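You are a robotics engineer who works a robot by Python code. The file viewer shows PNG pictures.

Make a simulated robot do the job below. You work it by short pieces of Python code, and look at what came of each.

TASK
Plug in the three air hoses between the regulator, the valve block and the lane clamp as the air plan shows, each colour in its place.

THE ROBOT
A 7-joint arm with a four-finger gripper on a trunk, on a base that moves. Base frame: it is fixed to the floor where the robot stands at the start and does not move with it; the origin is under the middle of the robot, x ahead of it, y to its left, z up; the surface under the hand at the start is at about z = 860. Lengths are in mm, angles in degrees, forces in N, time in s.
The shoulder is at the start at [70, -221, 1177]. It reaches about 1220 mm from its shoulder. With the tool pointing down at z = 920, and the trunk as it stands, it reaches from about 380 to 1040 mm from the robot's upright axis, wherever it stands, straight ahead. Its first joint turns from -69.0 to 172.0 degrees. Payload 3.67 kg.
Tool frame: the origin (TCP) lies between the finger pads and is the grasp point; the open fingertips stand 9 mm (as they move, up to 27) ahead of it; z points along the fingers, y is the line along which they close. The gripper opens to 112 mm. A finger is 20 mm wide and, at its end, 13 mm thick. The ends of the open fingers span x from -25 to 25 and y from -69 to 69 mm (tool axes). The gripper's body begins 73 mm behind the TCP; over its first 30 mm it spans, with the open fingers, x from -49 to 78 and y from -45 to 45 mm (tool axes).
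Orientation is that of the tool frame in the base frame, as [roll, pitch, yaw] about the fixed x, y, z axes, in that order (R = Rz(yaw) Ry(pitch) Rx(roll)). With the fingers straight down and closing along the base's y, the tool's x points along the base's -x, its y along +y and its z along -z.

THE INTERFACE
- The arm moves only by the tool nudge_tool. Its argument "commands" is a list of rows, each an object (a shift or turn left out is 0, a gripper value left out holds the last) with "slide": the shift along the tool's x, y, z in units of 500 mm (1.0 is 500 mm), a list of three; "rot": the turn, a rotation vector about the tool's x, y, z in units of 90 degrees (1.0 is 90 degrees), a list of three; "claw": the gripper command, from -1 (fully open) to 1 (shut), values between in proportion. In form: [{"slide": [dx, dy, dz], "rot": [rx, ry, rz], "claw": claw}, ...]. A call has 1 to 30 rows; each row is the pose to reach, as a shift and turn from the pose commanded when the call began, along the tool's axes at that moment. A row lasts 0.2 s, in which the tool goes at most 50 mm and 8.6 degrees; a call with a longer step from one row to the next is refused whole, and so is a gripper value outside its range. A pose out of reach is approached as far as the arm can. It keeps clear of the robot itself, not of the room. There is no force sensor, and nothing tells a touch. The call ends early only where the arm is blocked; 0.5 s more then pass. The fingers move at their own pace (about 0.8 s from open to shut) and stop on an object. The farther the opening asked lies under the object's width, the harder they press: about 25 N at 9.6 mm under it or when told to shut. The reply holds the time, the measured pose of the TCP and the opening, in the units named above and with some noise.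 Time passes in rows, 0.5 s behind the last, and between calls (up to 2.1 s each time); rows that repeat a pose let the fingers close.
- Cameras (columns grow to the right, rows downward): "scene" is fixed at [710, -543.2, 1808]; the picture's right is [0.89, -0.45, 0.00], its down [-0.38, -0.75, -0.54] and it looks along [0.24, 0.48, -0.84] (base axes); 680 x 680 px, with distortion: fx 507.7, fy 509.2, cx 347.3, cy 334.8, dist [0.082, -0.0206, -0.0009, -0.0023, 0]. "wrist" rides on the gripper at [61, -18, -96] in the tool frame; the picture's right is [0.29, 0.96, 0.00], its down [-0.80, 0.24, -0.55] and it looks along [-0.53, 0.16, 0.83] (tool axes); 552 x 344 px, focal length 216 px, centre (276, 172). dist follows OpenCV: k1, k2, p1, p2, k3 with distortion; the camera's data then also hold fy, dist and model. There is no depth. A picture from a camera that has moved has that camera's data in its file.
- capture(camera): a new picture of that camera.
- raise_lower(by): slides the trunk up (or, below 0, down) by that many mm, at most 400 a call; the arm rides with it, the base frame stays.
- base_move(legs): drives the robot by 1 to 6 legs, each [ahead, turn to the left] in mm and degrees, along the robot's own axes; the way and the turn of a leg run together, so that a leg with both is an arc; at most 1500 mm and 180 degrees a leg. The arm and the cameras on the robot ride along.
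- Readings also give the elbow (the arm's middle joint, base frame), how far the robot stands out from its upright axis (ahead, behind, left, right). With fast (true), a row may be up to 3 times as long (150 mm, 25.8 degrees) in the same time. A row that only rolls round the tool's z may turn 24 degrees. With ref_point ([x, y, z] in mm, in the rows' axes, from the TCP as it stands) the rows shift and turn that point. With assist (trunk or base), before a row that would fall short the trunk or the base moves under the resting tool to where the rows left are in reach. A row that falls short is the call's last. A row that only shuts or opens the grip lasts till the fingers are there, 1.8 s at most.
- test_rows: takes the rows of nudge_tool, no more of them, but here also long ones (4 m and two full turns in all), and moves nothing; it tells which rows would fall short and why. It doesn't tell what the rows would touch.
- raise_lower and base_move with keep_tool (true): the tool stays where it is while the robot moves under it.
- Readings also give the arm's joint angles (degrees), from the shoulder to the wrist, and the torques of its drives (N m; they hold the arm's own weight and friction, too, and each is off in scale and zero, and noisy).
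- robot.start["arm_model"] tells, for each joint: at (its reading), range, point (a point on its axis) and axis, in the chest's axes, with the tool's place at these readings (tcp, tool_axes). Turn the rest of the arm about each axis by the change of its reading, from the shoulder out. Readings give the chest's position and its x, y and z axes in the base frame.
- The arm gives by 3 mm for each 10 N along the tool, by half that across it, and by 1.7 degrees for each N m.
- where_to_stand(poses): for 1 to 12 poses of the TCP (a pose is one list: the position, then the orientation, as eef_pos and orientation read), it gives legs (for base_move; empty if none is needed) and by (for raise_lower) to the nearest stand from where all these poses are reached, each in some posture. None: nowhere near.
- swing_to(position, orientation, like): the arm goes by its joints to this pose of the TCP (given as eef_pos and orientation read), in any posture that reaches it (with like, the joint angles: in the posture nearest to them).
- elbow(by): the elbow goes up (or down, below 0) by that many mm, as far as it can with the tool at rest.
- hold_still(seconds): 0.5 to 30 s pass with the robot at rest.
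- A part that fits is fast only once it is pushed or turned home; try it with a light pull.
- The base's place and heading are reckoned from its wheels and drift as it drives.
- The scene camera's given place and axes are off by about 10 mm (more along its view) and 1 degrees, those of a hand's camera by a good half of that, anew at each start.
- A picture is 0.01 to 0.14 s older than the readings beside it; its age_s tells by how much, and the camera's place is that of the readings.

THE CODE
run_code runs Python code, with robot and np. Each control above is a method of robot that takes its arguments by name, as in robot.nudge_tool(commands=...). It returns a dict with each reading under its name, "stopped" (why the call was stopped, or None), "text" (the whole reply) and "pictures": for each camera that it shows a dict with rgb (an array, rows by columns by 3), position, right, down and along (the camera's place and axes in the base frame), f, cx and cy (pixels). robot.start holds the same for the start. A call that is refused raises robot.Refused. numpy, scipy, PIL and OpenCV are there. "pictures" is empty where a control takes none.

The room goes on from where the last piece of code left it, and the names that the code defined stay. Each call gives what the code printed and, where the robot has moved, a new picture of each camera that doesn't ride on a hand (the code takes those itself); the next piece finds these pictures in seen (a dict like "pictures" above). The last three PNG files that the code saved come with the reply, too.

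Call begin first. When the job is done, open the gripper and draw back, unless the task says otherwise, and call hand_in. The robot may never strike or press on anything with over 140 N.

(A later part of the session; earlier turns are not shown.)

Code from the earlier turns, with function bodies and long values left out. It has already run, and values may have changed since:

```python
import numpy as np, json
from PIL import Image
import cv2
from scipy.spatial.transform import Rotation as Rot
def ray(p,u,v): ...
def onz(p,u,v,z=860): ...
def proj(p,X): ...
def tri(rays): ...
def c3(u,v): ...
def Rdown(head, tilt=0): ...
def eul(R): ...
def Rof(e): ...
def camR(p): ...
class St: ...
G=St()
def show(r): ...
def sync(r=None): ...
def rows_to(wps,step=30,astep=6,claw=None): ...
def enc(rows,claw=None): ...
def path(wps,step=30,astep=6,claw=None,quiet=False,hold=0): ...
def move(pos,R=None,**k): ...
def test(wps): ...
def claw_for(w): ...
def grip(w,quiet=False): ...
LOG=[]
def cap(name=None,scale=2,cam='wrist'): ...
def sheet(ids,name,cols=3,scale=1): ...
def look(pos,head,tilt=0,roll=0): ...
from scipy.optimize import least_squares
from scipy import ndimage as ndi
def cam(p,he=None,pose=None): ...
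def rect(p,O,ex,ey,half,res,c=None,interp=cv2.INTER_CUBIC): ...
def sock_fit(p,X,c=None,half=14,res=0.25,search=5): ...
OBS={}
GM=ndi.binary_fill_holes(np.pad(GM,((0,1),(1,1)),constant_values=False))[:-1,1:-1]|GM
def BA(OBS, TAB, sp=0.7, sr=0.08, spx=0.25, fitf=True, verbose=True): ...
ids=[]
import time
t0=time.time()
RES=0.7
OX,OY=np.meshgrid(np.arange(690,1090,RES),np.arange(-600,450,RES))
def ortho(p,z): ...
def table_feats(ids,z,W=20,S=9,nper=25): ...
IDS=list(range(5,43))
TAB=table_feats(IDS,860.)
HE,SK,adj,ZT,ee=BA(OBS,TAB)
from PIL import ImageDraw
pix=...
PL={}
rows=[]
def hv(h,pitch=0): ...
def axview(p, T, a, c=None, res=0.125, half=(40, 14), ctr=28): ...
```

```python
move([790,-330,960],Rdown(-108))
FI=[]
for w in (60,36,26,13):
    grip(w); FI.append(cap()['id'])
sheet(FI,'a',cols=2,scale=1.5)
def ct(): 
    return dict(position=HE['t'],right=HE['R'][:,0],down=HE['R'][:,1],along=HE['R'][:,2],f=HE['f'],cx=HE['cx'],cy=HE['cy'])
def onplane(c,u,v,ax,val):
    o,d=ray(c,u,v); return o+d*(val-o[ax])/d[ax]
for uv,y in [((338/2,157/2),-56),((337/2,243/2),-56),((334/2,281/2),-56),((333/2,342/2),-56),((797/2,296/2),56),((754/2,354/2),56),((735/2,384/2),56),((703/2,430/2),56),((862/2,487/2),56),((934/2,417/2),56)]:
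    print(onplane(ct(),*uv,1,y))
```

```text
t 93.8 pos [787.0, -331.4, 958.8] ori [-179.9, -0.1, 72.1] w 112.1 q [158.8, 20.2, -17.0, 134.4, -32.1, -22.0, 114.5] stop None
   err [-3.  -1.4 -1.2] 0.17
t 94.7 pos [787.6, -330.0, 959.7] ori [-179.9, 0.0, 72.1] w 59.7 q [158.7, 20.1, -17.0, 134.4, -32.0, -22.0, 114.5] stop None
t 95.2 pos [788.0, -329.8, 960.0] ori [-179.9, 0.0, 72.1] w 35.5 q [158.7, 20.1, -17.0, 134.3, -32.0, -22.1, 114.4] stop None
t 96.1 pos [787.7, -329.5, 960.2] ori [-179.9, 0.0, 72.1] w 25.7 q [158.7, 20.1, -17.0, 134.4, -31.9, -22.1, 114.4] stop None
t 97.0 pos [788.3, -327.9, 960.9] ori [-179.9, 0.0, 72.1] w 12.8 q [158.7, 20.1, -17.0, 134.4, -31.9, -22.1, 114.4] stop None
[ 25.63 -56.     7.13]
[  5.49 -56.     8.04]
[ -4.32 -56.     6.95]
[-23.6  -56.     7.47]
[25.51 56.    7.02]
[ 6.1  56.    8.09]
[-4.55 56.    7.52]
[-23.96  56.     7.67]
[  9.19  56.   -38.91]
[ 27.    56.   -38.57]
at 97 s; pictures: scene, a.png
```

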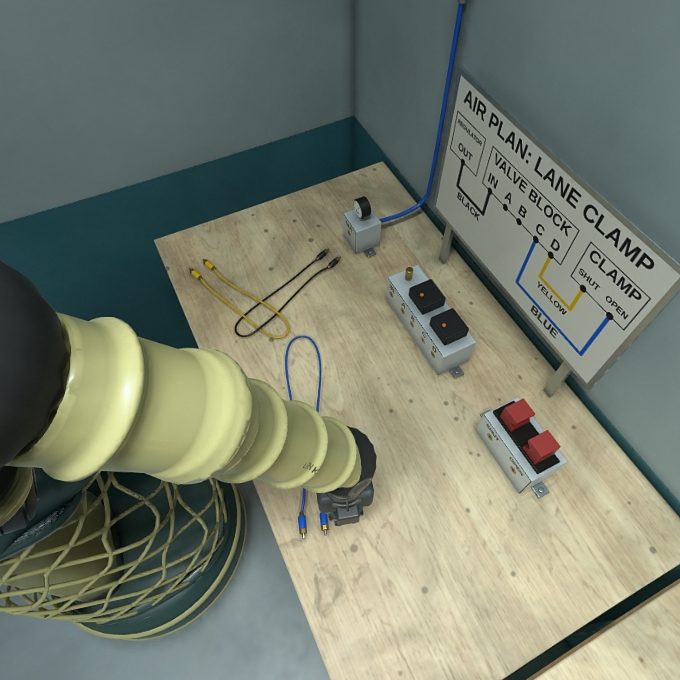

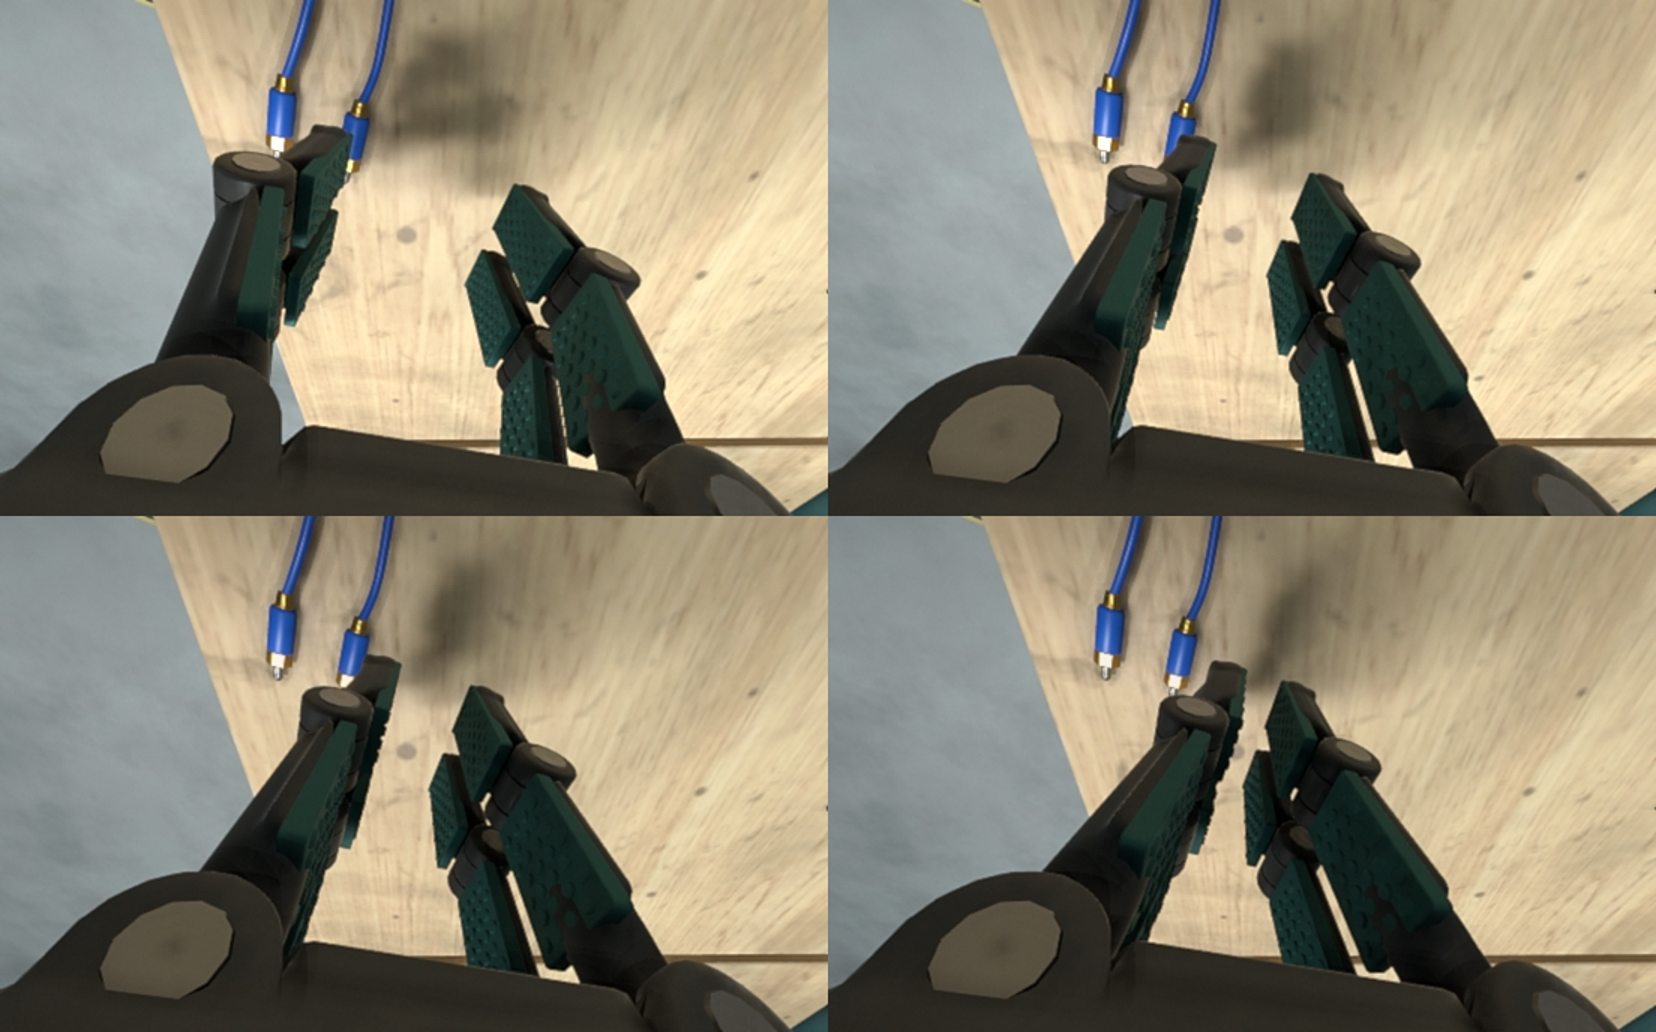

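```python
c=ct()
for w,pts in [(59.7,[(517,184),(492,227),(482,251),(464,285)]),(35.5,[(1312-828,173),(1290-828,216),(1281-828,241),(1266-828,274)]),(25.7,[(472,686-516),(452,727-516),(443,755-516),(430,787-516)]),(12.8,[(1287-828,682-516),(1266-828,722-516),(1255-828,753-516),(1243-828,783-516)])]:
    print(w,[onplane(c,u/1.5-.2,v/1.5-.2,1,w/2).round(1) for u,v in pts],[onplane(c,u/1.5-.2,v/1.5-.2,0,x).round(1) for (u,v),x in zip(pts,(25.5,5.8,-4.4,-23.8))])
print('tip px',proj(c,[[-42,0,20],[-33.7,0,20],[-38,0,20],[-25,0,20]]))
im=Image.fromarray(LOG[FI[-1]]['rgb']).crop((220,80,360,260)).resize((840,1080),Image.BICUBIC); d=ImageDraw.Draw(im)
for u,v in proj(c,[[-42,0,20],[-33.7,0,20],[-33.7,0,13.5],[-33.7,6.5,20],[-33.7,-6.5,20]]): d.ellipse([(u+.5-220)*6-3,(v+.5-80)*6-3,(u+.5-220)*6+3,(v+.5-80)*6+3],fill='red')
im.save('a.png')
# heights of devices: rectified front views
t=[]
for i,X,xs in [(21,SK['OUT'],(1095.5,1115)),(22,SK['OUT'],(1095.5,1115)),(13,(SK['OPEN']+SK['SHUT'])/2,(1110,1120)),(12,(SK['OPEN']+SK['SHUT'])/2,(1110,1120))]:
    t.append(np.vstack([rect(LOG[i],[x,X[1],950],[0,-1,0],[0,0,-1],(70,100),0.4)[0] for x in xs]))
t=np.hstack(t).copy()
for k in range(0,1002,501):
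    for z in range(860,1050,20): cv2.putText(t,str(z),(0,int(k+(1050-z)/.4)),0,.4,(255,0,0)); cv2.line(t,(0,int(k+(1050-z)/.4)),(t.shape[1],int(k+(1050-z)/.4)),(255,0,0))
Image.fromarray(t).save('b.png')
```

```text
59.7 [array([25.9, 29.8, 21.3]), array([ 5.9, 29.9, 24.5]), array([-4.8, 29.8, 22.7]), array([-24.4,  29.9,  23.9])] [array([25.5, 30.6, 23. ]), array([ 5.8, 30. , 24.8]), array([-4.4, 29.5, 22. ]), array([-23.8,  29.5,  23.1])]
35.5 [array([25.5, 17.7, 24.1]), array([ 5.3, 17.7, 28.5]), array([-5.6, 17.7, 26.2]), array([-24.4,  17.7,  27.4])] [array([25.5, 17.7, 24. ]), array([ 5.8, 17.4, 27.3]), array([-4.4, 17. , 23.9]), array([-23.8,  17.5,  26.5])]
25.7 [array([25.6, 12.8, 22.9]), array([ 6.6, 12.8, 27.5]), array([-4.8, 12.8, 24. ]), array([-21.5,  12.8,  23.9])] [array([25.5, 12.9, 23.1]), array([ 5.8, 13.3, 29.4]), array([-4.4, 12.7, 23.3]), array([-23.8,  13.7,  27.3])]
12.8 [array([27.3,  6.4, 16.2]), array([ 7.8,  6.4, 25.6]), array([-6. ,  6.4, 24.5]), array([-22.8,   6.4,  26. ])] [array([25.5,  7.9, 23.1]), array([ 5.8,  7.4, 30.4]), array([-4.4,  5.8, 21.4]), array([-23.8,   6.7,  27.5])]
tip px [[259.15 202.79]
 [262.31 193.68]
 [260.65 198.47]
 [265.83 183.51]]
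at 97 s; pictures: a.png, b.png
```

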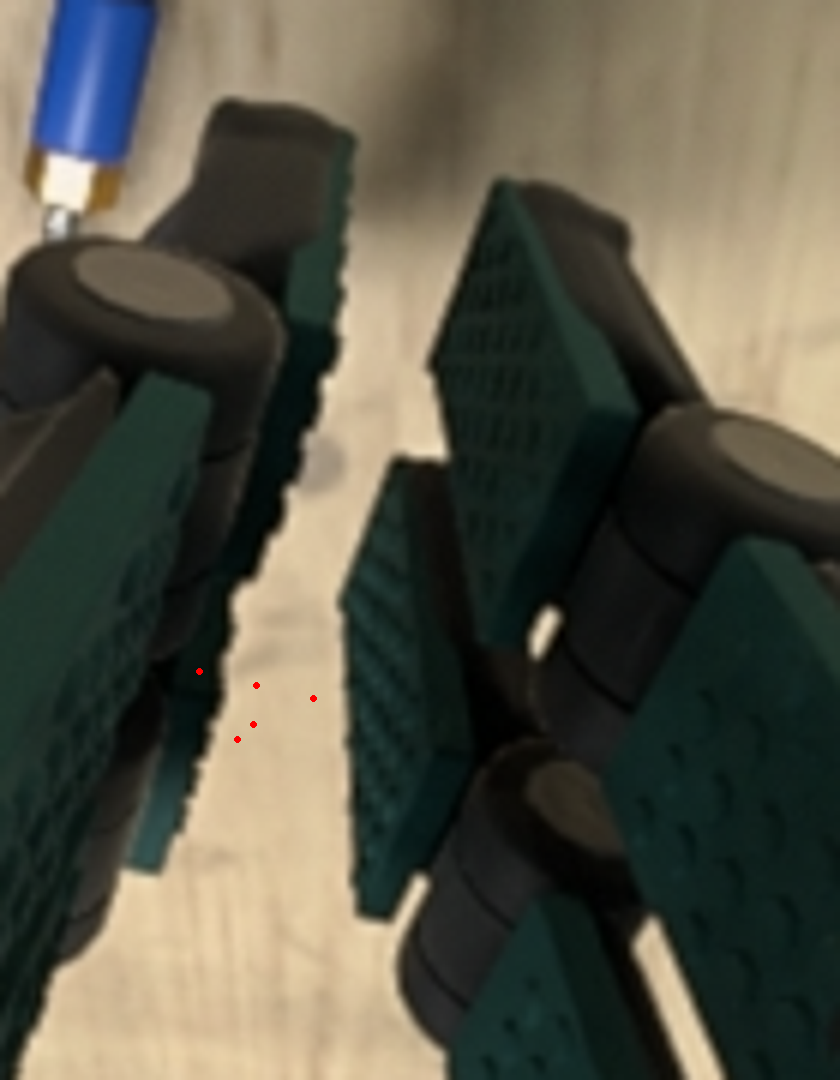

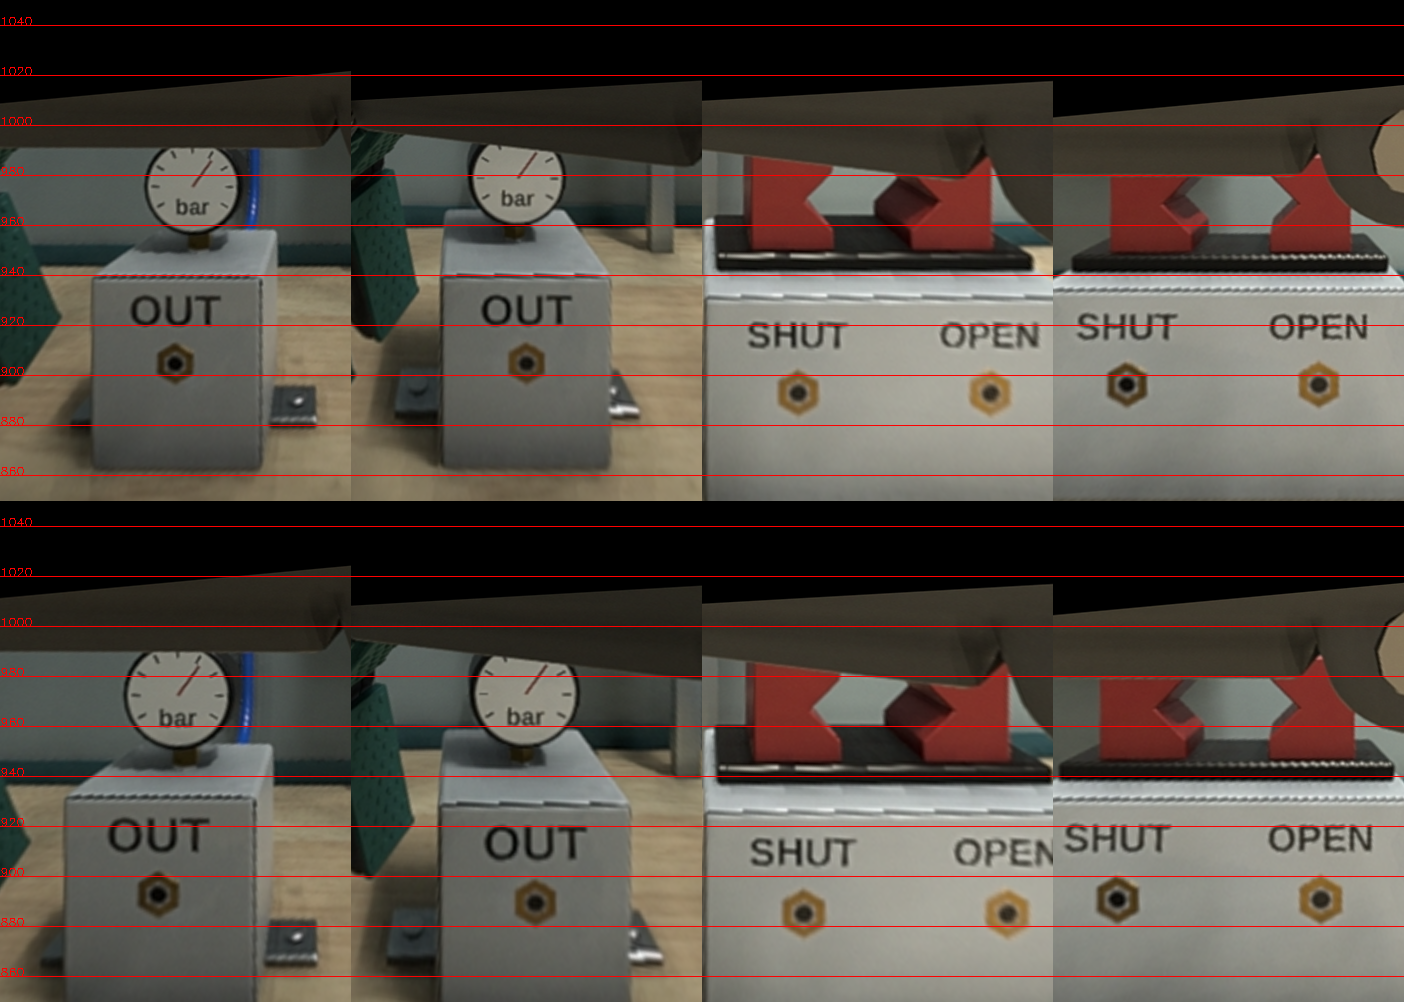

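```python
RB=6.55; ZP=ZT+RB
def samp(img,uv):
    sh=uv.shape[:-1]; u=uv.reshape(1,-1,2).astype(np.float32)
    return cv2.remap(img.astype(np.float32),u[...,0],u[...,1],cv2.INTER_CUBIC,borderMode=cv2.BORDER_REPLICATE).reshape(*sh,-1)
def chroma(v):
    s=v.sum(-1,keepdims=True)+30
    return np.concatenate([v/s*4,np.log(s)*.7],-1)
def edge1(prof,offs):
    g=np.linalg.norm(np.gradient(ndi.gaussian_filter1d(prof,2,axis=0),axis=0),axis=1)
    j=np.argmax(g); lo=j;hi=j
    while lo>0 and g[lo-1]>.6*g[j]: lo-=1
    while hi<len(g)-1 and g[hi+1]>.6*g[j]: hi+=1
    w=g[lo:hi+1]-.6*g[j]
    return float((offs[lo:hi+1]*w).sum()/w.sum()),g[j]
def frame(c,T,a):
    v=c['position']-(T-a*27); v-=a*(v@a); D=np.linalg.norm(v); v/=D; return v,np.cross(a,v),D
def plug_meas(p,c,T,a,rng=2.5,sides=(-1,1),segs=((18,27),(27,36))):
    v,n,D=frame(c,T,a); out=[]; offs=np.arange(-rng,rng+.01,.1); Re=RB*D/np.sqrt(D*D-RB*RB)
    for sd in sides:
        for s0,s1 in segs:
            s=np.linspace(s0,s1,10); X=T-a*s[None,:,None]+n*(sd*Re+offs)[:,None,None]
            uv=proj(c,X.reshape(-1,3)).reshape(len(offs),10,2)
            if uv[...,0].min()<0 or uv[...,0].max()>551 or uv[...,1].min()<0 or uv[...,1].max()>343: continue
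            o,g=edge1(samp(p['rgb'],uv).mean(1),offs)
            out.append(('n',(s0+s1)/2,sd,T-a*(s0+s1)/2+n*(sd*Re+o),g))
    th=np.radians(np.linspace(-45,45,13)); X=T-a*(16.3+offs*1.3)[:,None,None]+RB*(np.cos(th)[None,:,None]*v+np.sin(th)[None,:,None]*n)
    uv=proj(c,X.reshape(-1,3)).reshape(len(offs),13,2)
    if not(uv[...,0].min()<0 or uv[...,0].max()>551 or uv[...,1].min()<0 or uv[...,1].max()>343):
        o,g=edge1(chroma(samp(p['rgb'],uv)).mean(1),offs*1.3)
        out.append(('s',16.3,0,T-a*(16.3+o)+RB*.9*v,g))
    return out
def plug_fit(ids,T,a,wz=1.0,verbose=True,rngs=(3,2,1.5),zp=None):
    zp=zp or ZP
    x=np.array([*(T-a*27),np.degrees(np.arctan2(a[1],a[0])),np.degrees(np.arcsin(a[2])),0.])
    for rng in rngs:
        a=hv(x[3],x[4]);T=x[:3]+a*27
        M=[(cam(LOG[i]),m) for i in ids for m in plug_meas(LOG[i],cam(LOG[i]),T,a,rng)]
        def f(x):
            a=hv(x[3],x[4]);T=x[:3]+a*27;r=[]
            for c,(k,s,sd,X,g) in M:
                o=c['position'];d=(X-o)/np.linalg.norm(X-o)
                if k=='n':
                    nn=np.cross(a,-d);nn/=np.linalg.norm(nn); r.append(((o-T)@nn-sd*(RB+x[5]))/.25)
                else:
                    v,n,D=frame(c,T,a); t=((T+RB*.9*v-o)@v)/(d@v); r.append(((T-(o+d*t))@a-16.3)/.5)
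            return np.array(r+[(x[2]-zp)*wz/.3,x[4]*wz/1.,x[5]/.3])
        s=least_squares(f,x,loss='soft_l1'); x=s.x
    a=hv(x[3],x[4]);T=x[:3]+a*27
    if verbose: print('plug T',T,'head %.1f pitch %.1f dr %.2f'%tuple(x[3:]),'res',s.fun.round(1))
    return T,a
for k in ('b1','b2'):
    plug_fit([38,39,40,41,42],*PL[k],wz=.01)
    PL[k]=plug_fit([38,39,40,41,42],*PL[k])
Image.fromarray(np.hstack([np.vstack([axview(LOG[i],*PL[k]) for i in (38,40,42)]) for k in ('b1','b2')])).save('a.png')
```

```text
plug T [ 710.45 -326.38  868.42] head -107.6 pitch 3.3 dr 0.17 res [-1.3  0.4  0.3 -0.4 -0.1  0.1  0.1  0.5  0.2 -0.1 -0.7  0.1  0.2 -0.1  0.2  0.7  0.7 -0.3 -0.3  0.4 -0.1 -0.5  0.1 -0.1 -0.5  0.   0.   0.6]
plug T [ 710.36 -326.09  866.7 ] head -107.9 pitch 0.3 dr 0.18 res [-1.9  0.5 -0.1 -0.4  0.4 -0.2  0.   0.3  0.1 -0.1 -0.7  0.1  0.3 -0.2 -0.3  1.   0.8  0.2 -0.3  0.2 -0.  -0.4  0.3 -0.1 -0.2  1.   0.3  0.6]
plug T [ 746.89 -338.46  867.31] head -108.5 pitch 0.5 dr 0.20 res [-0.4  1.3  0.3 -0.7  0.  -1.5  0.5  0.6 -0.1  0.2  0.5 -1.5  0.  -0.2  0.1 -0.7  0.8  0.   0.  -0.   0.1 -0.1  0.2  0.  -0.3  0.   0.   0.7]
plug T [ 746.96 -338.47  866.78] head -108.4 pitch 0.1 dr 0.22 res [-0.8  0.9 -0.  -1.   0.2 -1.8  0.3  0.4 -0.4  0.2  0.5 -1.5  0.  -0.2 -0.2 -0.3  1.1  0.4  0.3 -0.1  0.2  0.   0.3  0.1 -0.1  1.6  0.1  0.7]
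at 97 s; pictures: a.png
```

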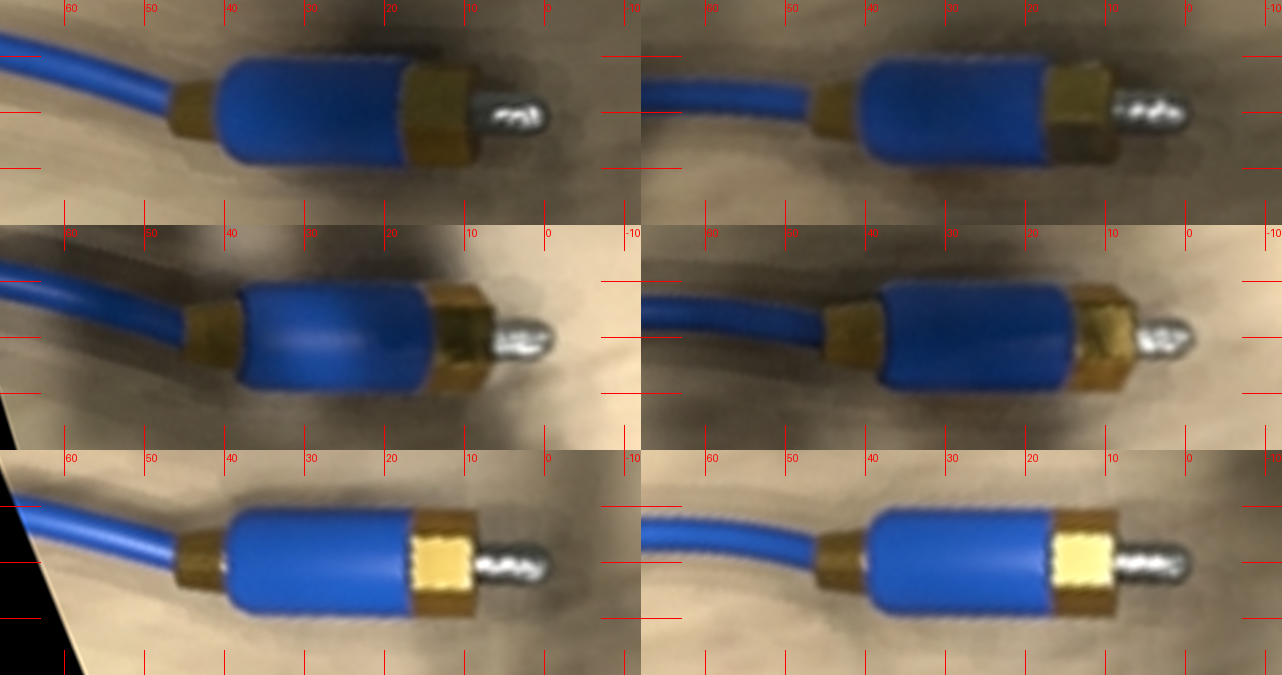

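```python
RB=6.75;ZP=866.7
def meas(n=6):
    P=[];Rs=[];Q=[]
    for i in range(n):
        r=robot.nudge_tool(commands=[{'slide':[0,0,0]}]); G.last=r
        P.append(r['eef_pos']);Rs.append(Rof(r['orientation']));Q.append(r['joint torques'])
    G.tq=np.mean(Q,0); G.sd=np.std(P,0)
    return np.mean(P,0),Rot.from_matrix(np.array(Rs)).mean().as_matrix()
def capm(name=None,n=6,scale=2):
    P,R=meas(n); p=cap(name,scale); p['adj']=((P*n+p['tcp'])/(n+1),R); p['tq']=G.tq; return p
def settle(pos,R,n=6,it=3,tol=.4):
    pos=np.array(pos,float)
    for k in range(it):
        P,Rm=meas(n); e=pos-P; er=Rot.from_matrix(R@Rm.T)
        print('  settle',e,np.degrees(er.as_rotvec()),G.sd)
        # re-label the commanded pose as what is measured, then go to the target
        G.pos,G.R=P,Rm
        if np.abs(e).max()<tol and np.degrees(er.magnitude())<.25: break
        move(pos,R,quiet=True,hold=1)
def head(a): return np.degrees(np.arctan2(a[1],a[0]))
SG=41.; ZG=887.7
def graspose(T,a,z=ZG):
    P=T-a*SG; P[2]=z; return P,Rdown(head(a))
grip(28)
P,R=graspose(*PL['b2'])
move(P+[0,0,25],R); settle(P+[0,0,25],R)
p=capm('a')
T,a=plug_fit([p['id']],*PL['b2'])
```

```text
t 97.6 pos [789.3, -329.9, 960.1] ori [-179.9, 0.0, 72.1] w 27.8 q [158.7, 20.2, -17.0, 134.3, -31.9, -22.1, 114.3] stop None
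t 98.7 pos [760.2, -298.1, 910.5] ori [-179.7, 0.0, 71.6] w 27.8 q [152.0, 16.0, -16.3, 138.9, -30.9, -11.4, 116.9] stop None
   err [ 0.29  1.47 -2.2 ] 0.3
  settle [-0.16 -0.63  0.32] [-0.19 -0.25 -0.01] [0.16 0.2  0.98]
  settle [-0.68  0.62 -0.6 ] [ 0.09  0.28 -0.01] [0.04 0.04 0.  ]
  settle [ 1.92 -1.17  1.1 ] [ 0.09  0.28 -0.01] [0.04 0.   0.  ]
plug T [ 745.99 -337.36  866.7 ] head -108.9 pitch 0.0 dr -0.09 res [-0.   0.1  0.  -0.1  0.  -0.   0.  -0.3]
at 108 s; pictures: scene, a.png
```

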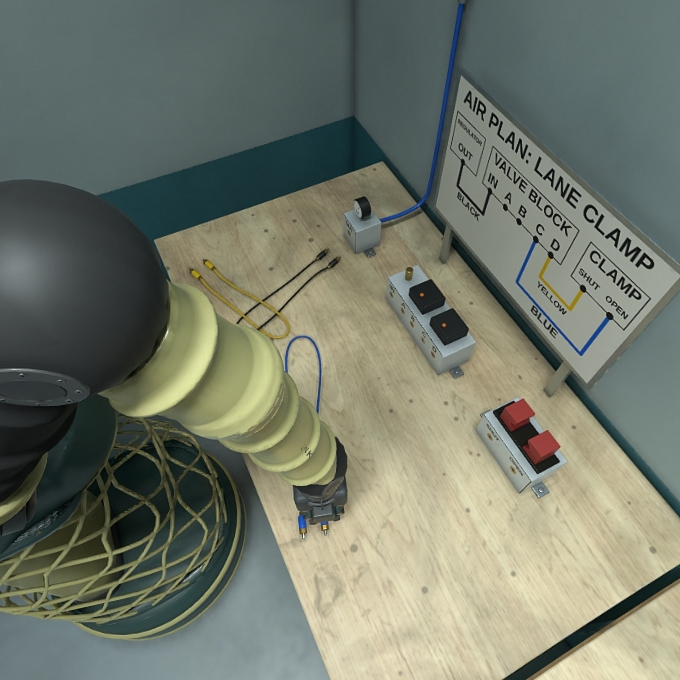

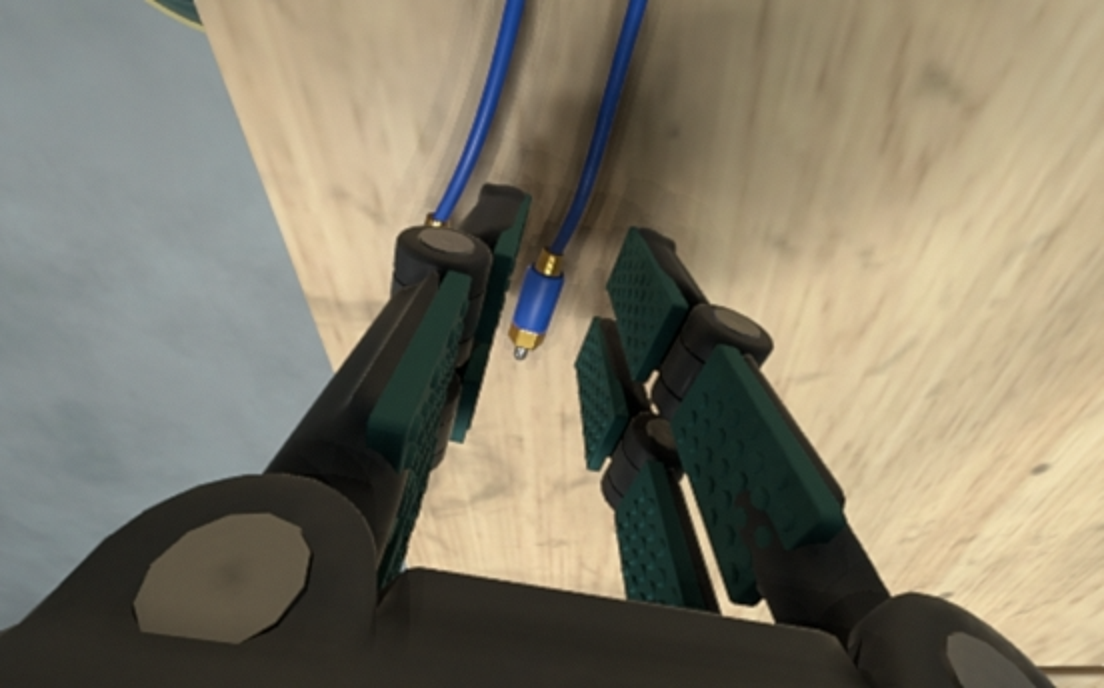

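```python
for i in range(6,43):
    p=LOG[i]
    if 'adj' in p: print(i,p['cmd'][0],p['adj'][0]-p['cmd'][0],p['tcp']-p['adj'][0],np.degrees(Rot.from_matrix(p['adj'][1]@p['cmd'][1].T).as_rotvec()))
p=LOG[-1]; print(p['tcp'],p['adj'][0],G.pos, p['R'].T@(T-p['adj'][0]))
```

```text
6 [ 960. -110. 1030.] [0.95 1.38 0.26] [-1.31 -0.18 -0.09] [-0.06  0.11  0.05]
7 [1020. -110.  950.] [1.31 0.11 0.04] [0.28 0.51 1.32] [ 0.1   0.04 -0.  ]
8 [1030. -110.  930.] [0.12 1.56 0.57] [ 0.01  0.22 -0.61] [0.04 0.16 0.08]
9 [1020.  -60.  950.] [0.05 1.87 0.88] [ 0.81  0.76 -0.33] [ 0.31 -0.   -0.15]
10 [1020. -160.  950.] [0.37 0.12 1.29] [ 0.62 -0.63 -1.16] [-0.04  0.14  0.  ]
11 [1020. -370.  950.] [1.2  1.51 1.06] [-0.29 -0.56 -0.92] [ 0.3   0.04 -0.11]
12 [1030. -370.  930.] [0.48 0.52 0.79] [-0.56  0.6   0.19] [ 0.21  0.24 -0.17]
13 [1020. -320.  950.] [ 0.53  1.3  -0.28] [ 0.4  -1.48 -0.18] [ 0.29 -0.26  0.07]
14 [1020. -420.  950.] [-0.34  1.25  1.19] [-0.92  0.49 -0.16] [ 0.3   0.2  -0.06]
15 [ 950. -250. 1000.] [-0.15  0.64  1.56] [0.43 0.17 0.76] [ 0.09  0.13 -0.18]
16 [1020.   30.  950.] [1.07 0.98 3.32] [-0.06 -0.6  -0.39] [ 0.25 -0.15  0.02]
17 [1030.   30.  930.] [-0.44  0.27  1.09] [ 0.12 -0.27  0.39] [0.35 0.03 0.01]
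18 [1020.   70.  950.] [0.18 0.93 1.37] [0.62 0.23 0.71] [ 0.26  0.03 -0.16]
19 [1020.  -10.  950.] [0.02 0.39 1.04] [-0.79 -0.44 -0.83] [-0.09  0.04  0.05]
20 [1020.  220.  950.] [-1.48  1.28  1.94] [ 1.01  1.28 -0.63] [ 0.36  0.04 -0.05]
21 [1030.  220.  940.] [-0.72  0.03  0.87] [-1.22 -0.14  0.6 ] [ 0.19  0.18 -0.14]
22 [1020.  260.  950.] [-0.73  0.93  1.43] [0.67 0.65 0.75] [0.23 0.02 0.02]
23 [1020.  180.  950.] [-0.98 -0.55  0.35] [ 0.1  -0.42  0.3 ] [ 0.11 -0.24 -0.08]
24 [1010.  195.  920.] [-0.39  0.06  1.04] [0.62 0.59 0.05] [0.29 0.21 0.08]
25 [1010.  200.  930.] [-0.54  0.13  2.09] [-1.44  0.02 -0.16] [ 0.13 -0.03 -0.04]
26 [900. 140. 930.] [-0.36  0.51  2.1 ] [ 1.   -1.42 -0.43] [-0.14  0.03 -0.09]
27 [830. 130. 930.] [ 0.87 -0.18  0.98] [ 1.13 -0.16  0.52] [ 0.29 -0.17 -0.13]
28 [850. 150. 930.] [-0.37 -0.93  1.04] [-0.74  0.2  -0.13] [-0.12  0.22 -0.03]
29 [770. 300. 930.] [-0.4  -1.21  2.08] [-0.08 -0.06  0.67] [-0.1   0.31 -0.12]
30 [780. 340. 930.] [-0.1  -0.23  1.63] [-0.35 -0.98 -0.16] [ 0.06  0.32 -0.08]
31 [1010.  -90.  960.] [1.6  0.69 2.18] [-0.45  0.11  0.4 ] [-0.04 -0.09 -0.05]
32 [1010.  -90.  960.] [ 0.25 -0.83  1.03] [ 0.62  0.33 -0.25] [0.06 0.12 0.23]
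33 [1040.  -90.  925.] [-0.28 -0.14  0.99] [0.04 0.07 0.43] [ 0.17 -0.19 -0.12]
34 [1020.  -90.  990.] [0.24 0.6  1.95] [-0.46 -0.5   0.05] [0.3  0.12 0.22]
35 [1000. -110.  980.] [ 0.3  -0.03  2.07] [ 0.56 -0.06 -0.42] [ 0.23 -0.17 -0.03]
36 [1000.  -80.  980.] [ 0.16 -0.03  1.  ] [-0.21  1.29 -0.29] [0.3  0.07 0.28]
37 [ 800. -300.  960.] [0.98 0.45 1.55] [ 0.65  0.5  -0.3 ] [-0.03 -0.15 -0.09]
38 [ 745. -340.  915.] [1.1  0.81 0.71] [ 0.31 -1.34  0.55] [ 0.3  -0.05 -0.02]
39 [ 745. -345.  915.] [1.12 0.06 0.99] [-0.5   0.81 -0.46] [-0.08  0.16 -0.05]
40 [ 745. -330.  915.] [ 0.44 -0.28  0.98] [-0.56  0.19 -0.2 ] [-0.04  0.16 -0.14]
41 [ 745. -350.  915.] [-0.13 -0.32  0.86] [-0.28  0.37  0.57] [ 0.19 -0.18  0.22]
42 [ 745. -360.  915.] [ 1.05 -0.32  0.9 ] [ 0.05 -0.02 -0.39] [-0.06 -0.16 -0.14]
[ 761.86 -300.85  914.52] [ 761.02 -299.69  913.29] [ 759.91 -299.57  912.7 ] [-40.68  -2.28  46.43]
at 108 s; pictures: none, as the robot has not moved
```

```python
def ortho2(p,c,sl=None,gm=None):
    ox,oy=(OX,OY) if sl is None else (OX[sl],OY[sl])
    X=np.stack([ox,oy,np.full_like(ox,ZT)],-1)
    uv=proj(c,X.reshape(-1,3)).reshape(*ox.shape,2).astype(np.float32); dep=(X-c['position'])@c['along']; uv[dep<20]=-100
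    g=p['rgb'].astype(np.float32); s=g.sum(2)+1; r_,b_=g[...,0]/s,g[...,2]/s
    wood=(r_>.355)&(r_<.45)&(b_>.19)&(b_<.305)&(s>130)
    if gm is not None: wood&=~gm
    wood[250:]=False; wood[240:,:200]=False
    wood=ndi.binary_erosion(ndi.binary_closing(wood,iterations=1),iterations=3)
    L=cv2.remap(np.log(s),uv[...,0],uv[...,1],cv2.INTER_CUBIC); M=cv2.remap(wood.astype(np.float32),uv[...,0],uv[...,1],cv2.INTER_LINEAR)>.99
    D=np.linalg.norm(X-c['position'],axis=-1); M&=D<2.0*(c['position'][2]-ZT)
    Mf=M.astype(np.float32); gb=lambda a,s:cv2.GaussianBlur(a,(0,0),s)
    H=(gb(L*Mf,1.3)/(gb(Mf,1.3)+1e-4)-gb(L*Mf,5)/(gb(Mf,5)+1e-4))*Mf
    return H,M,D
acc=np.zeros(OX.shape);wt=np.zeros(OX.shape)
for i in adj:
    H,M,D=ortho2(LOG[i],cam(LOG[i]),gm=GM); w=cv2.erode(M.astype(np.uint8),np.ones((7,7),np.uint8))*(200/D)**4
    acc+=np.clip(H,-.08,.08)*w;wt+=w
MOS=(acc/(wt+1e-9)).astype(np.float32); MOK=wt>0
Image.fromarray(np.clip(128+MOS.T[::-1,::-1]*2500,0,255).astype(np.uint8)).save('b.png')
def localize(p,socks=(),verbose=True,W=16,S=7):
    P0,R0=p['tcp'],p['R']; pose=(P0,R0)
    for it in range(2):
        c=cam(p,pose=pose)
        ix=int((c['position'][0]-690)/RES);iy=int((c['position'][1]+600)/RES)
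        sl=(slice(max(0,iy-480),iy+480),slice(max(0,ix-480),max(60,ix+480)))
        H,M,D=ortho2(p,c,sl); mos=MOS[sl]; ox,oy=OX[sl],OY[sl]
        ok=cv2.erode((M&MOK[sl]).astype(np.uint8),np.ones((2*W+5,2*W+5),np.uint8),borderValue=0)>0
        XS=[];US=[];WS=[]
        for y in range(W+S+1,H.shape[0]-W-S-1,14):
            for x in range(W+S+1,H.shape[1]-W-S-1,14):
                if not ok[y,x]: continue
                C=cv2.matchTemplate(mos[y-W-S:y+W+S+1,x-W-S:x+W+S+1],np.clip(H[y-W:y+W+1,x-W:x+W+1],-.08,.08),cv2.TM_CCOEFF_NORMED)
                b,a=np.unravel_index(C.argmax(),C.shape)
                if C[b,a]<.7 or not(0<a<2*S and 0<b<2*S): continue
                Hs=np.array([[C[b,a+1]+C[b,a-1]-2*C[b,a],(C[b+1,a+1]+C[b-1,a-1]-C[b+1,a-1]-C[b-1,a+1])/4],[0,C[b+1,a]+C[b-1,a]-2*C[b,a]]]);Hs[1,0]=Hs[0,1]
                if np.linalg.eigvalsh(-Hs)[0]<.015: continue
                d=-np.linalg.solve(Hs,[(C[b,a+1]-C[b,a-1])/2,(C[b+1,a]-C[b-1,a])/2])
                US.append(proj(c,[ox[y,x],oy[y,x],ZT])[0]); XS.append([ox[y,x]+(a-S+d[0])*RES,oy[y,x]+(b-S+d[1])*RES,ZT]); WS.append(1/.4)
        nt=len(XS)
        for k in socks:
            uv,Xc,bl,rms=sock_fit(p,SK[k],c,search=3)
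            if rms<9: XS.append(SK[k]);US.append(uv);WS.append(1/.15)
            elif verbose: print('  socket',k,'rejected',rms)
        if not XS: break
        XS,US,WS=map(np.array,(XS,US,WS))
        def mk(x): return P0+x[:3],Rot.from_rotvec(np.radians(x[3:])).as_matrix()@R0
        def f(x): return np.concatenate([((proj(cam(p,pose=mk(x)),XS)-US)*WS[:,None]).ravel(),x/[.8,.8,.8,.08,.08,.08]])
        s=least_squares(f,np.zeros(6),loss='soft_l1'); pose=mk(s.x)
    p['adj']=pose
    if verbose and len(XS): print('  loc',p['id'],'n',nt,len(XS)-nt,'tcp',pose[0],'-cmd',pose[0]-p['cmd'][0],'-read',pose[0]-P0,'rot-cmd',np.degrees(Rot.from_matrix(pose[1]@p['cmd'][1].T).as_rotvec()),'med',np.median(np.abs(s.fun[:-6])).round(2))
    return pose
t0=time.time();localize(LOG[-1]);print(time.time()-t0)
T,a=plug_fit([LOG[-1]['id']],*PL['b2']); print(PL['b2'])
```

```text
loc 47 n 138 0 tcp [ 761.88 -300.13  913.94] -cmd [ 1.97 -0.57  1.24] -read [ 0.02  0.71 -0.58] rot-cmd [ 0.18  0.12 -0.02] med 0.13
1.339609146118164
plug T [ 746.73 -338.15  866.7 ] head -109.0 pitch 0.0 dr -0.06 res [-0.   0.1  0.  -0.1  0.  -0.   0.  -0.2]
(array([ 746.96, -338.47,  866.78]), array([-0.32, -0.95,  0.  ]))
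at 108 s; pictures: b.png
```

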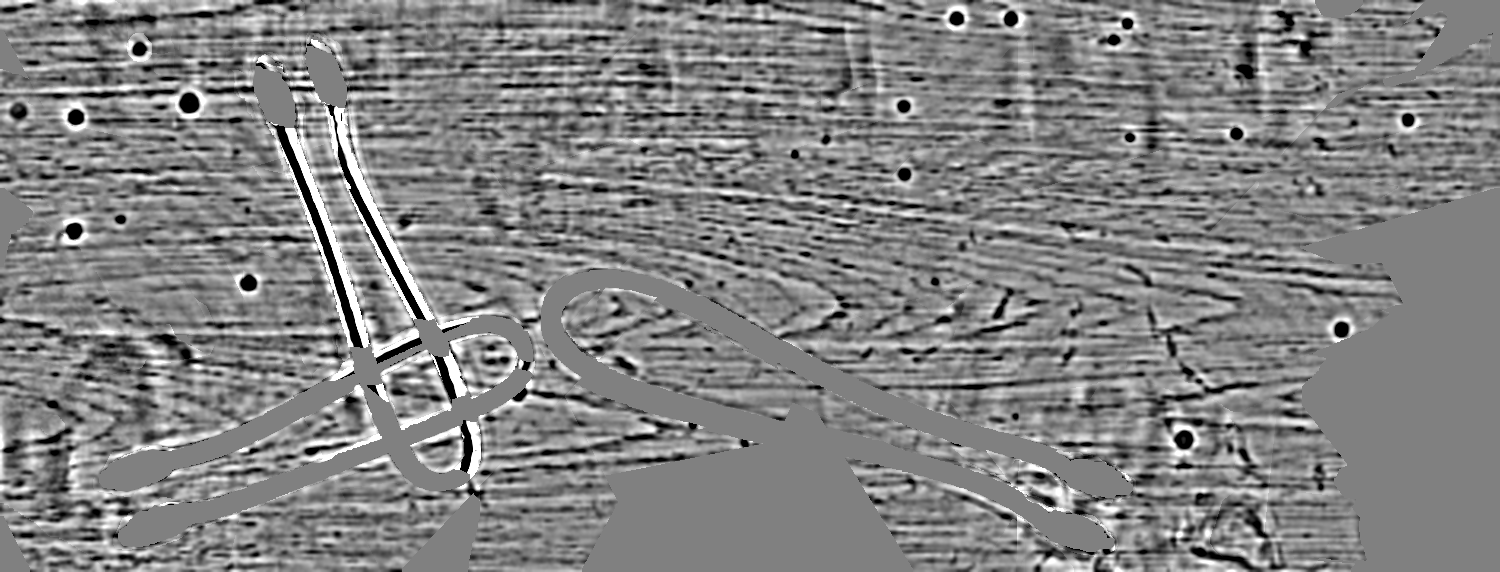

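```python
bad=ndi.binary_dilation(ndi.binary_opening(MOS>.05,iterations=1),iterations=6); bad[OY<30]=False; MOK&=~bad
def loc(name=None,socks=(),scale=2,verbose=True):
    p=cap(name,scale); localize(p,socks,verbose); return p
def vsettle(pos,R,socks=(),it=3,tol=.35,gain=1.0,name=None):
    pos=np.array(pos,float)
    for k in range(it+1):
        p=loc(name,socks); e=pos-p['adj'][0]
        if np.abs(e).max()<tol or k==it: break
        move(G.pos+e*gain,R,quiet=True,hold=2)
    print('  final error',e); return p
P,R=graspose(*PL['b2'])
off=G.pos-LOG[-1]['adj'][0]
move(P+off+[0,0,3],R,step=12,hold=2)
p=vsettle(P,R,name='a')
print(G.last['joint torques'])
T,a=plug_fit([p['id']],*PL['b2']); print('in tool',p['adj'][1].T@(T-p['adj'][0]))
```

```text
t 108.6 pos [758.0, -299.5, 890.1] ori [-179.8, -0.1, 71.7] w 27.8 q [148.5, 16.0, -16.4, 138.6, -32.4, -8.2, 118.3] stop None
   err [ 0.06 -0.5   0.64] 0.25
  loc 48 n 79 0 tcp [ 759.51 -299.61  891.  ] -cmd [ 1.57 -0.61  1.54] -read [-1.01 -0.46 -0.28] rot-cmd [ 0.16  0.11 -0.06] med 0.21
  loc 49 n 77 0 tcp [ 759.75 -299.97  888.12] -cmd [ 1.41 -1.02  1.96] -read [-0.12 -0.32 -0.37] rot-cmd [ 0.16  0.06 -0.03] med 0.19
  loc 50 n 74 0 tcp [ 760.17 -299.45  888.12] -cmd [ 1.67 -0.9   2.38] -read [ 0.41  0.81 -1.11] rot-cmd [ 0.08  0.09 -0.08] med 0.2
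  loc 51 n 74 0 tcp [ 759.98 -299.35  888.06] -cmd [ 1.75 -0.69  2.74] -read [ 0.26  0.02 -0.04] rot-cmd [ 0.01 -0.04 -0.06] med 0.21
  final error [-0.08 -0.21 -0.36]
[27.73, -9.86, 0.74, -3.1, -0.17, -0.05, 0.28]
plug T [ 747.42 -338.48  866.7 ] head -108.6 pitch 0.0 dr -0.03 res [-0.   0.1  0.  -0.1  0.  -0.   0.  -0.1]
in tool [-41.1    0.46  21.34]
at 111 s; pictures: scene, a.png
```

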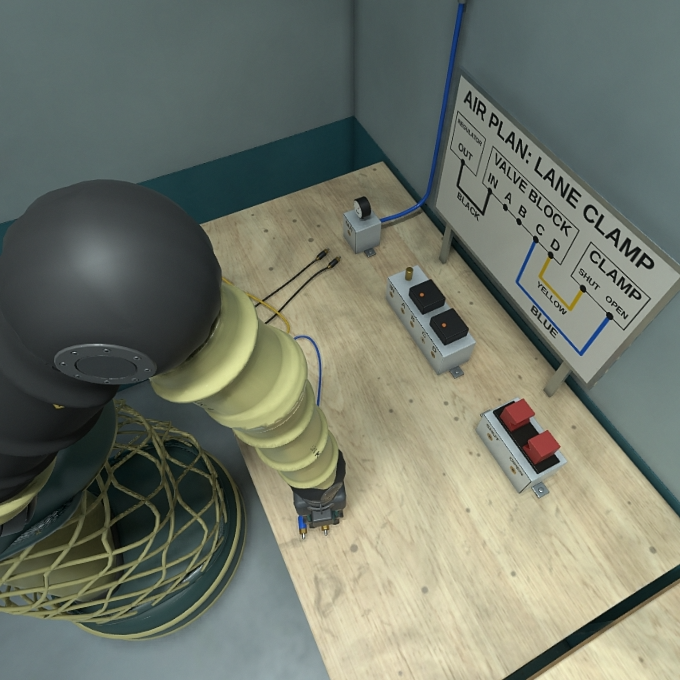

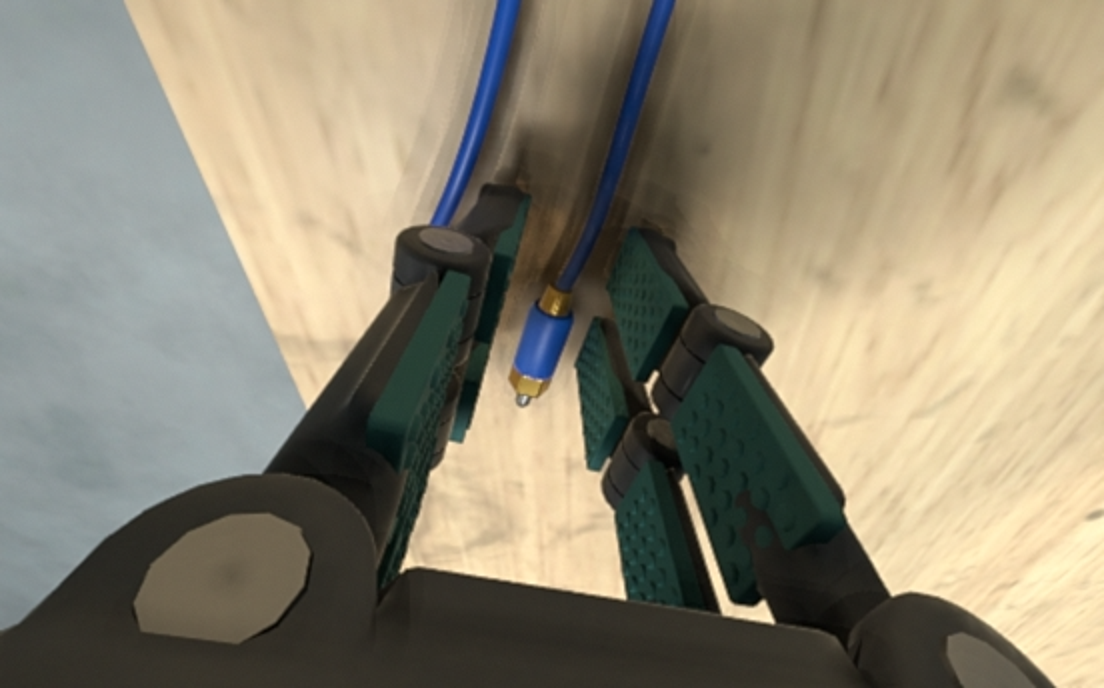

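```python
move(G.pos+[0,0,.8],quiet=True)
pa=loc()
r=robot.nudge_tool(commands=[{'claw':1.0}]); G.last=r; G.claw=1.; show(r)
pb=loc()
move(G.pos+[0,0,30],step=10,hold=1)
pc=loc()
def handcrop(ps,name='a',box=(225,110,335,230),k=6):
    Image.fromarray(np.hstack([np.array(Image.fromarray(p['rgb']).crop(box).resize(((box[2]-box[0])*k,(box[3]-box[1])*k),Image.BICUBIC)) for p in ps])).save(name+'.png')
handcrop([pa,pb,pc],k=5)
Image.fromarray(pc['rgb']).resize((1104,688),Image.BICUBIC).save('b.png')
```

```text
loc 52 n 74 0 tcp [ 759.97 -299.35  888.06] -cmd [ 1.74 -0.68  1.94] -read [ 0.25  0.03 -0.03] rot-cmd [ 0.01 -0.04 -0.05] med 0.18
t 112.3 pos [758.0, -299.4, 886.8] ori [-179.8, 0.0, 71.5] w 14.0 q [147.9, 15.7, -16.3, 138.6, -32.2, -7.7, 118.2] stop None
  loc 53 n 79 0 tcp [ 759.5  -299.01  887.69] -cmd [ 1.27 -0.35  1.57] -read [ 0.52  0.12 -0.52] rot-cmd [ 0.03  0.24 -0.03] med 0.17
t 114.4 pos [758.5, -301.1, 916.8] ori [-179.8, -0.1, 71.6] w 14.0 q [152.9, 16.6, -16.4, 139.0, -32.3, -12.3, 117.9] stop None
   err [ 0.27 -2.44  0.68] 0.22
  loc 54 n 142 0 tcp [ 759.95 -300.15  918.07] -cmd [ 1.71 -1.49  1.95] -read [ 2.5   0.57 -0.87] rot-cmd [0.14 0.19 0.01] med 0.11
at 114 s; pictures: scene, a.png, b.png
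```

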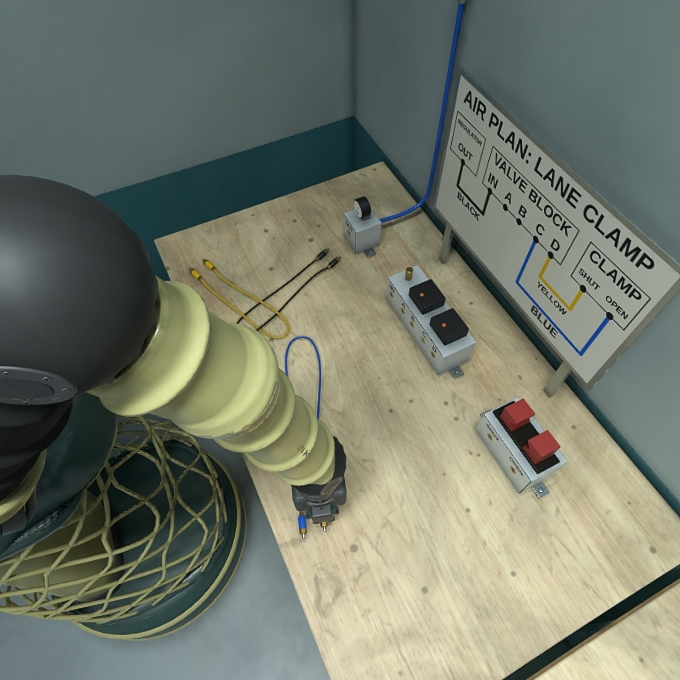

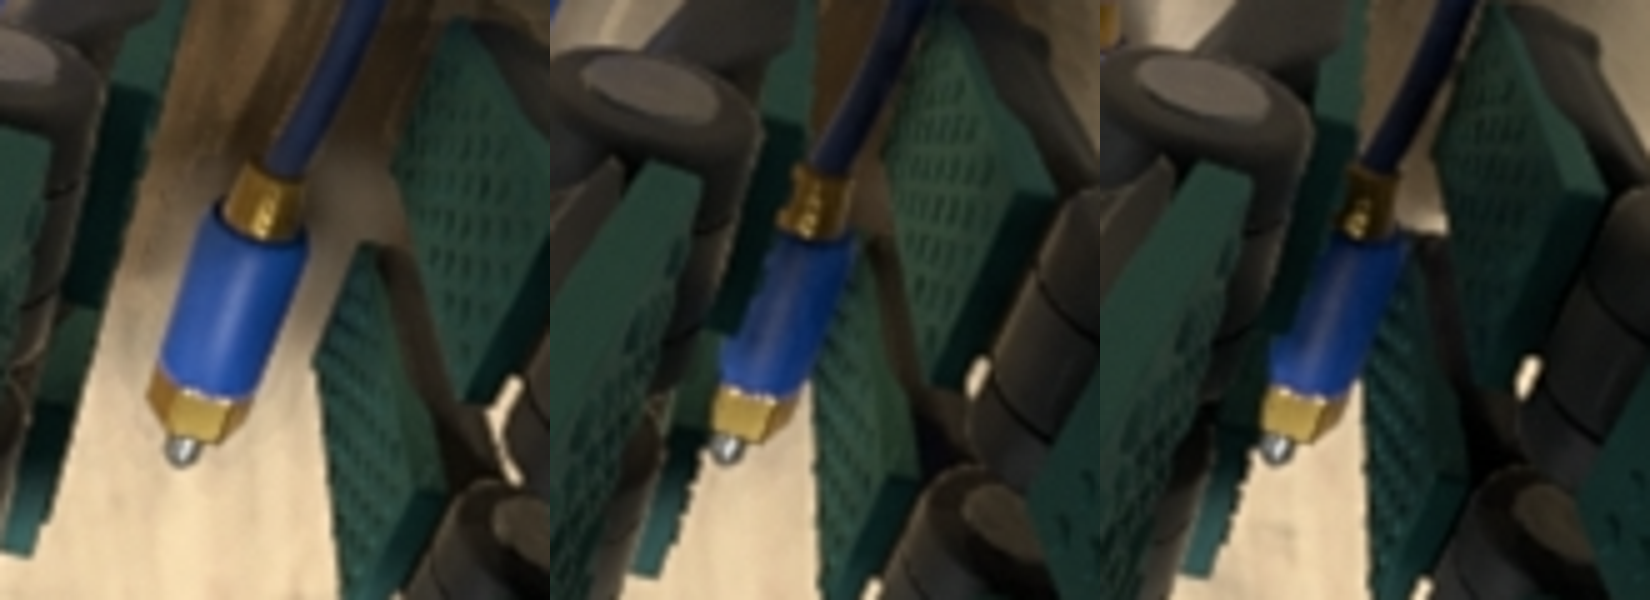

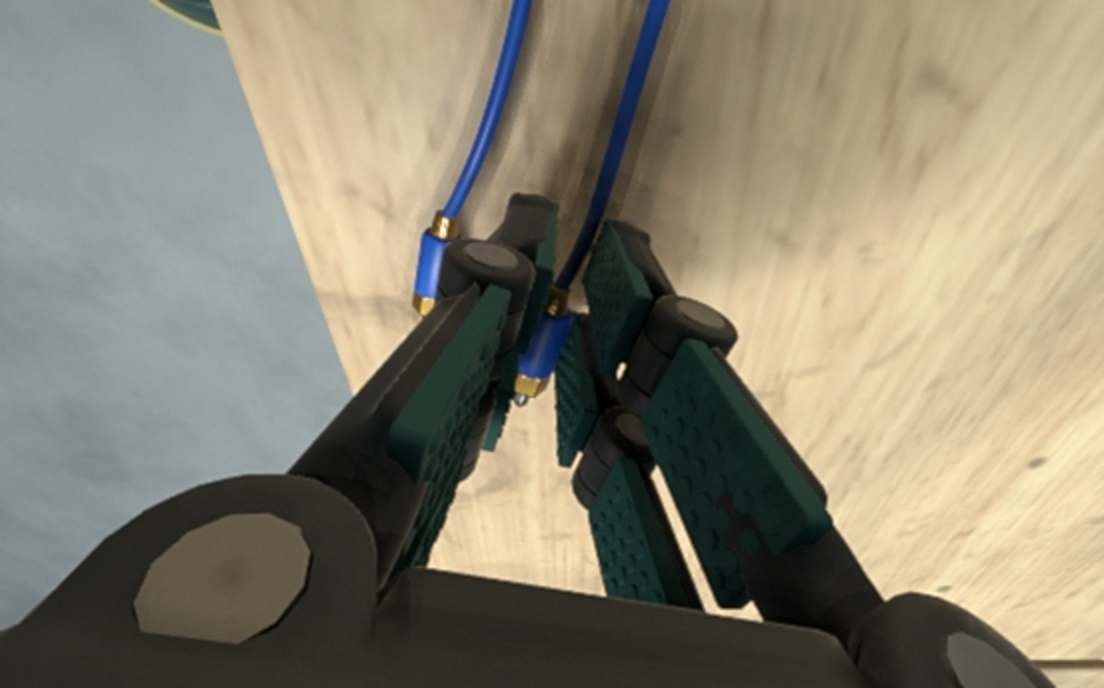

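```python
def tip_px(p,guess):
    # centre of the steel tip's visible end (grey blob)
    return guess
print(onplane(ct(),259.1,199.3,2,21.0), proj(ct(),[[-41.1+1.6,0,21.0]]))
REF=pc
path([([800,-310,935],Rdown(-85)),([880,-270,940],Rdown(-30)),([960,-170,940],Rdown(10)),([1000,-95,930],Rdown(0))],step=18,astep=5,hold=2)
pd=loc('b')
handcrop([pc,pd],k=5)
```

```text
[-39.86  -0.66  21.  ] [[260.18 199.12]]
t 121.3 pos [1000.4, -95.6, 930.8] ori [179.8, -0.2, -180.0] w 14.0 q [133.4, 22.6, 25.5, 110.1, -52.8, -43.4, 47.1] stop None
   err [ 0.4 -0.6  0.8] 0.28
  loc 55 n 316 0 tcp [1001.06  -95.6   931.52] -cmd [ 1.06 -0.6   1.52] -read [-0.44  0.    0.64] rot-cmd [ 0.31  0.36 -0.03] med 0.14
at 121 s; pictures: scene, b.png, a.png
```

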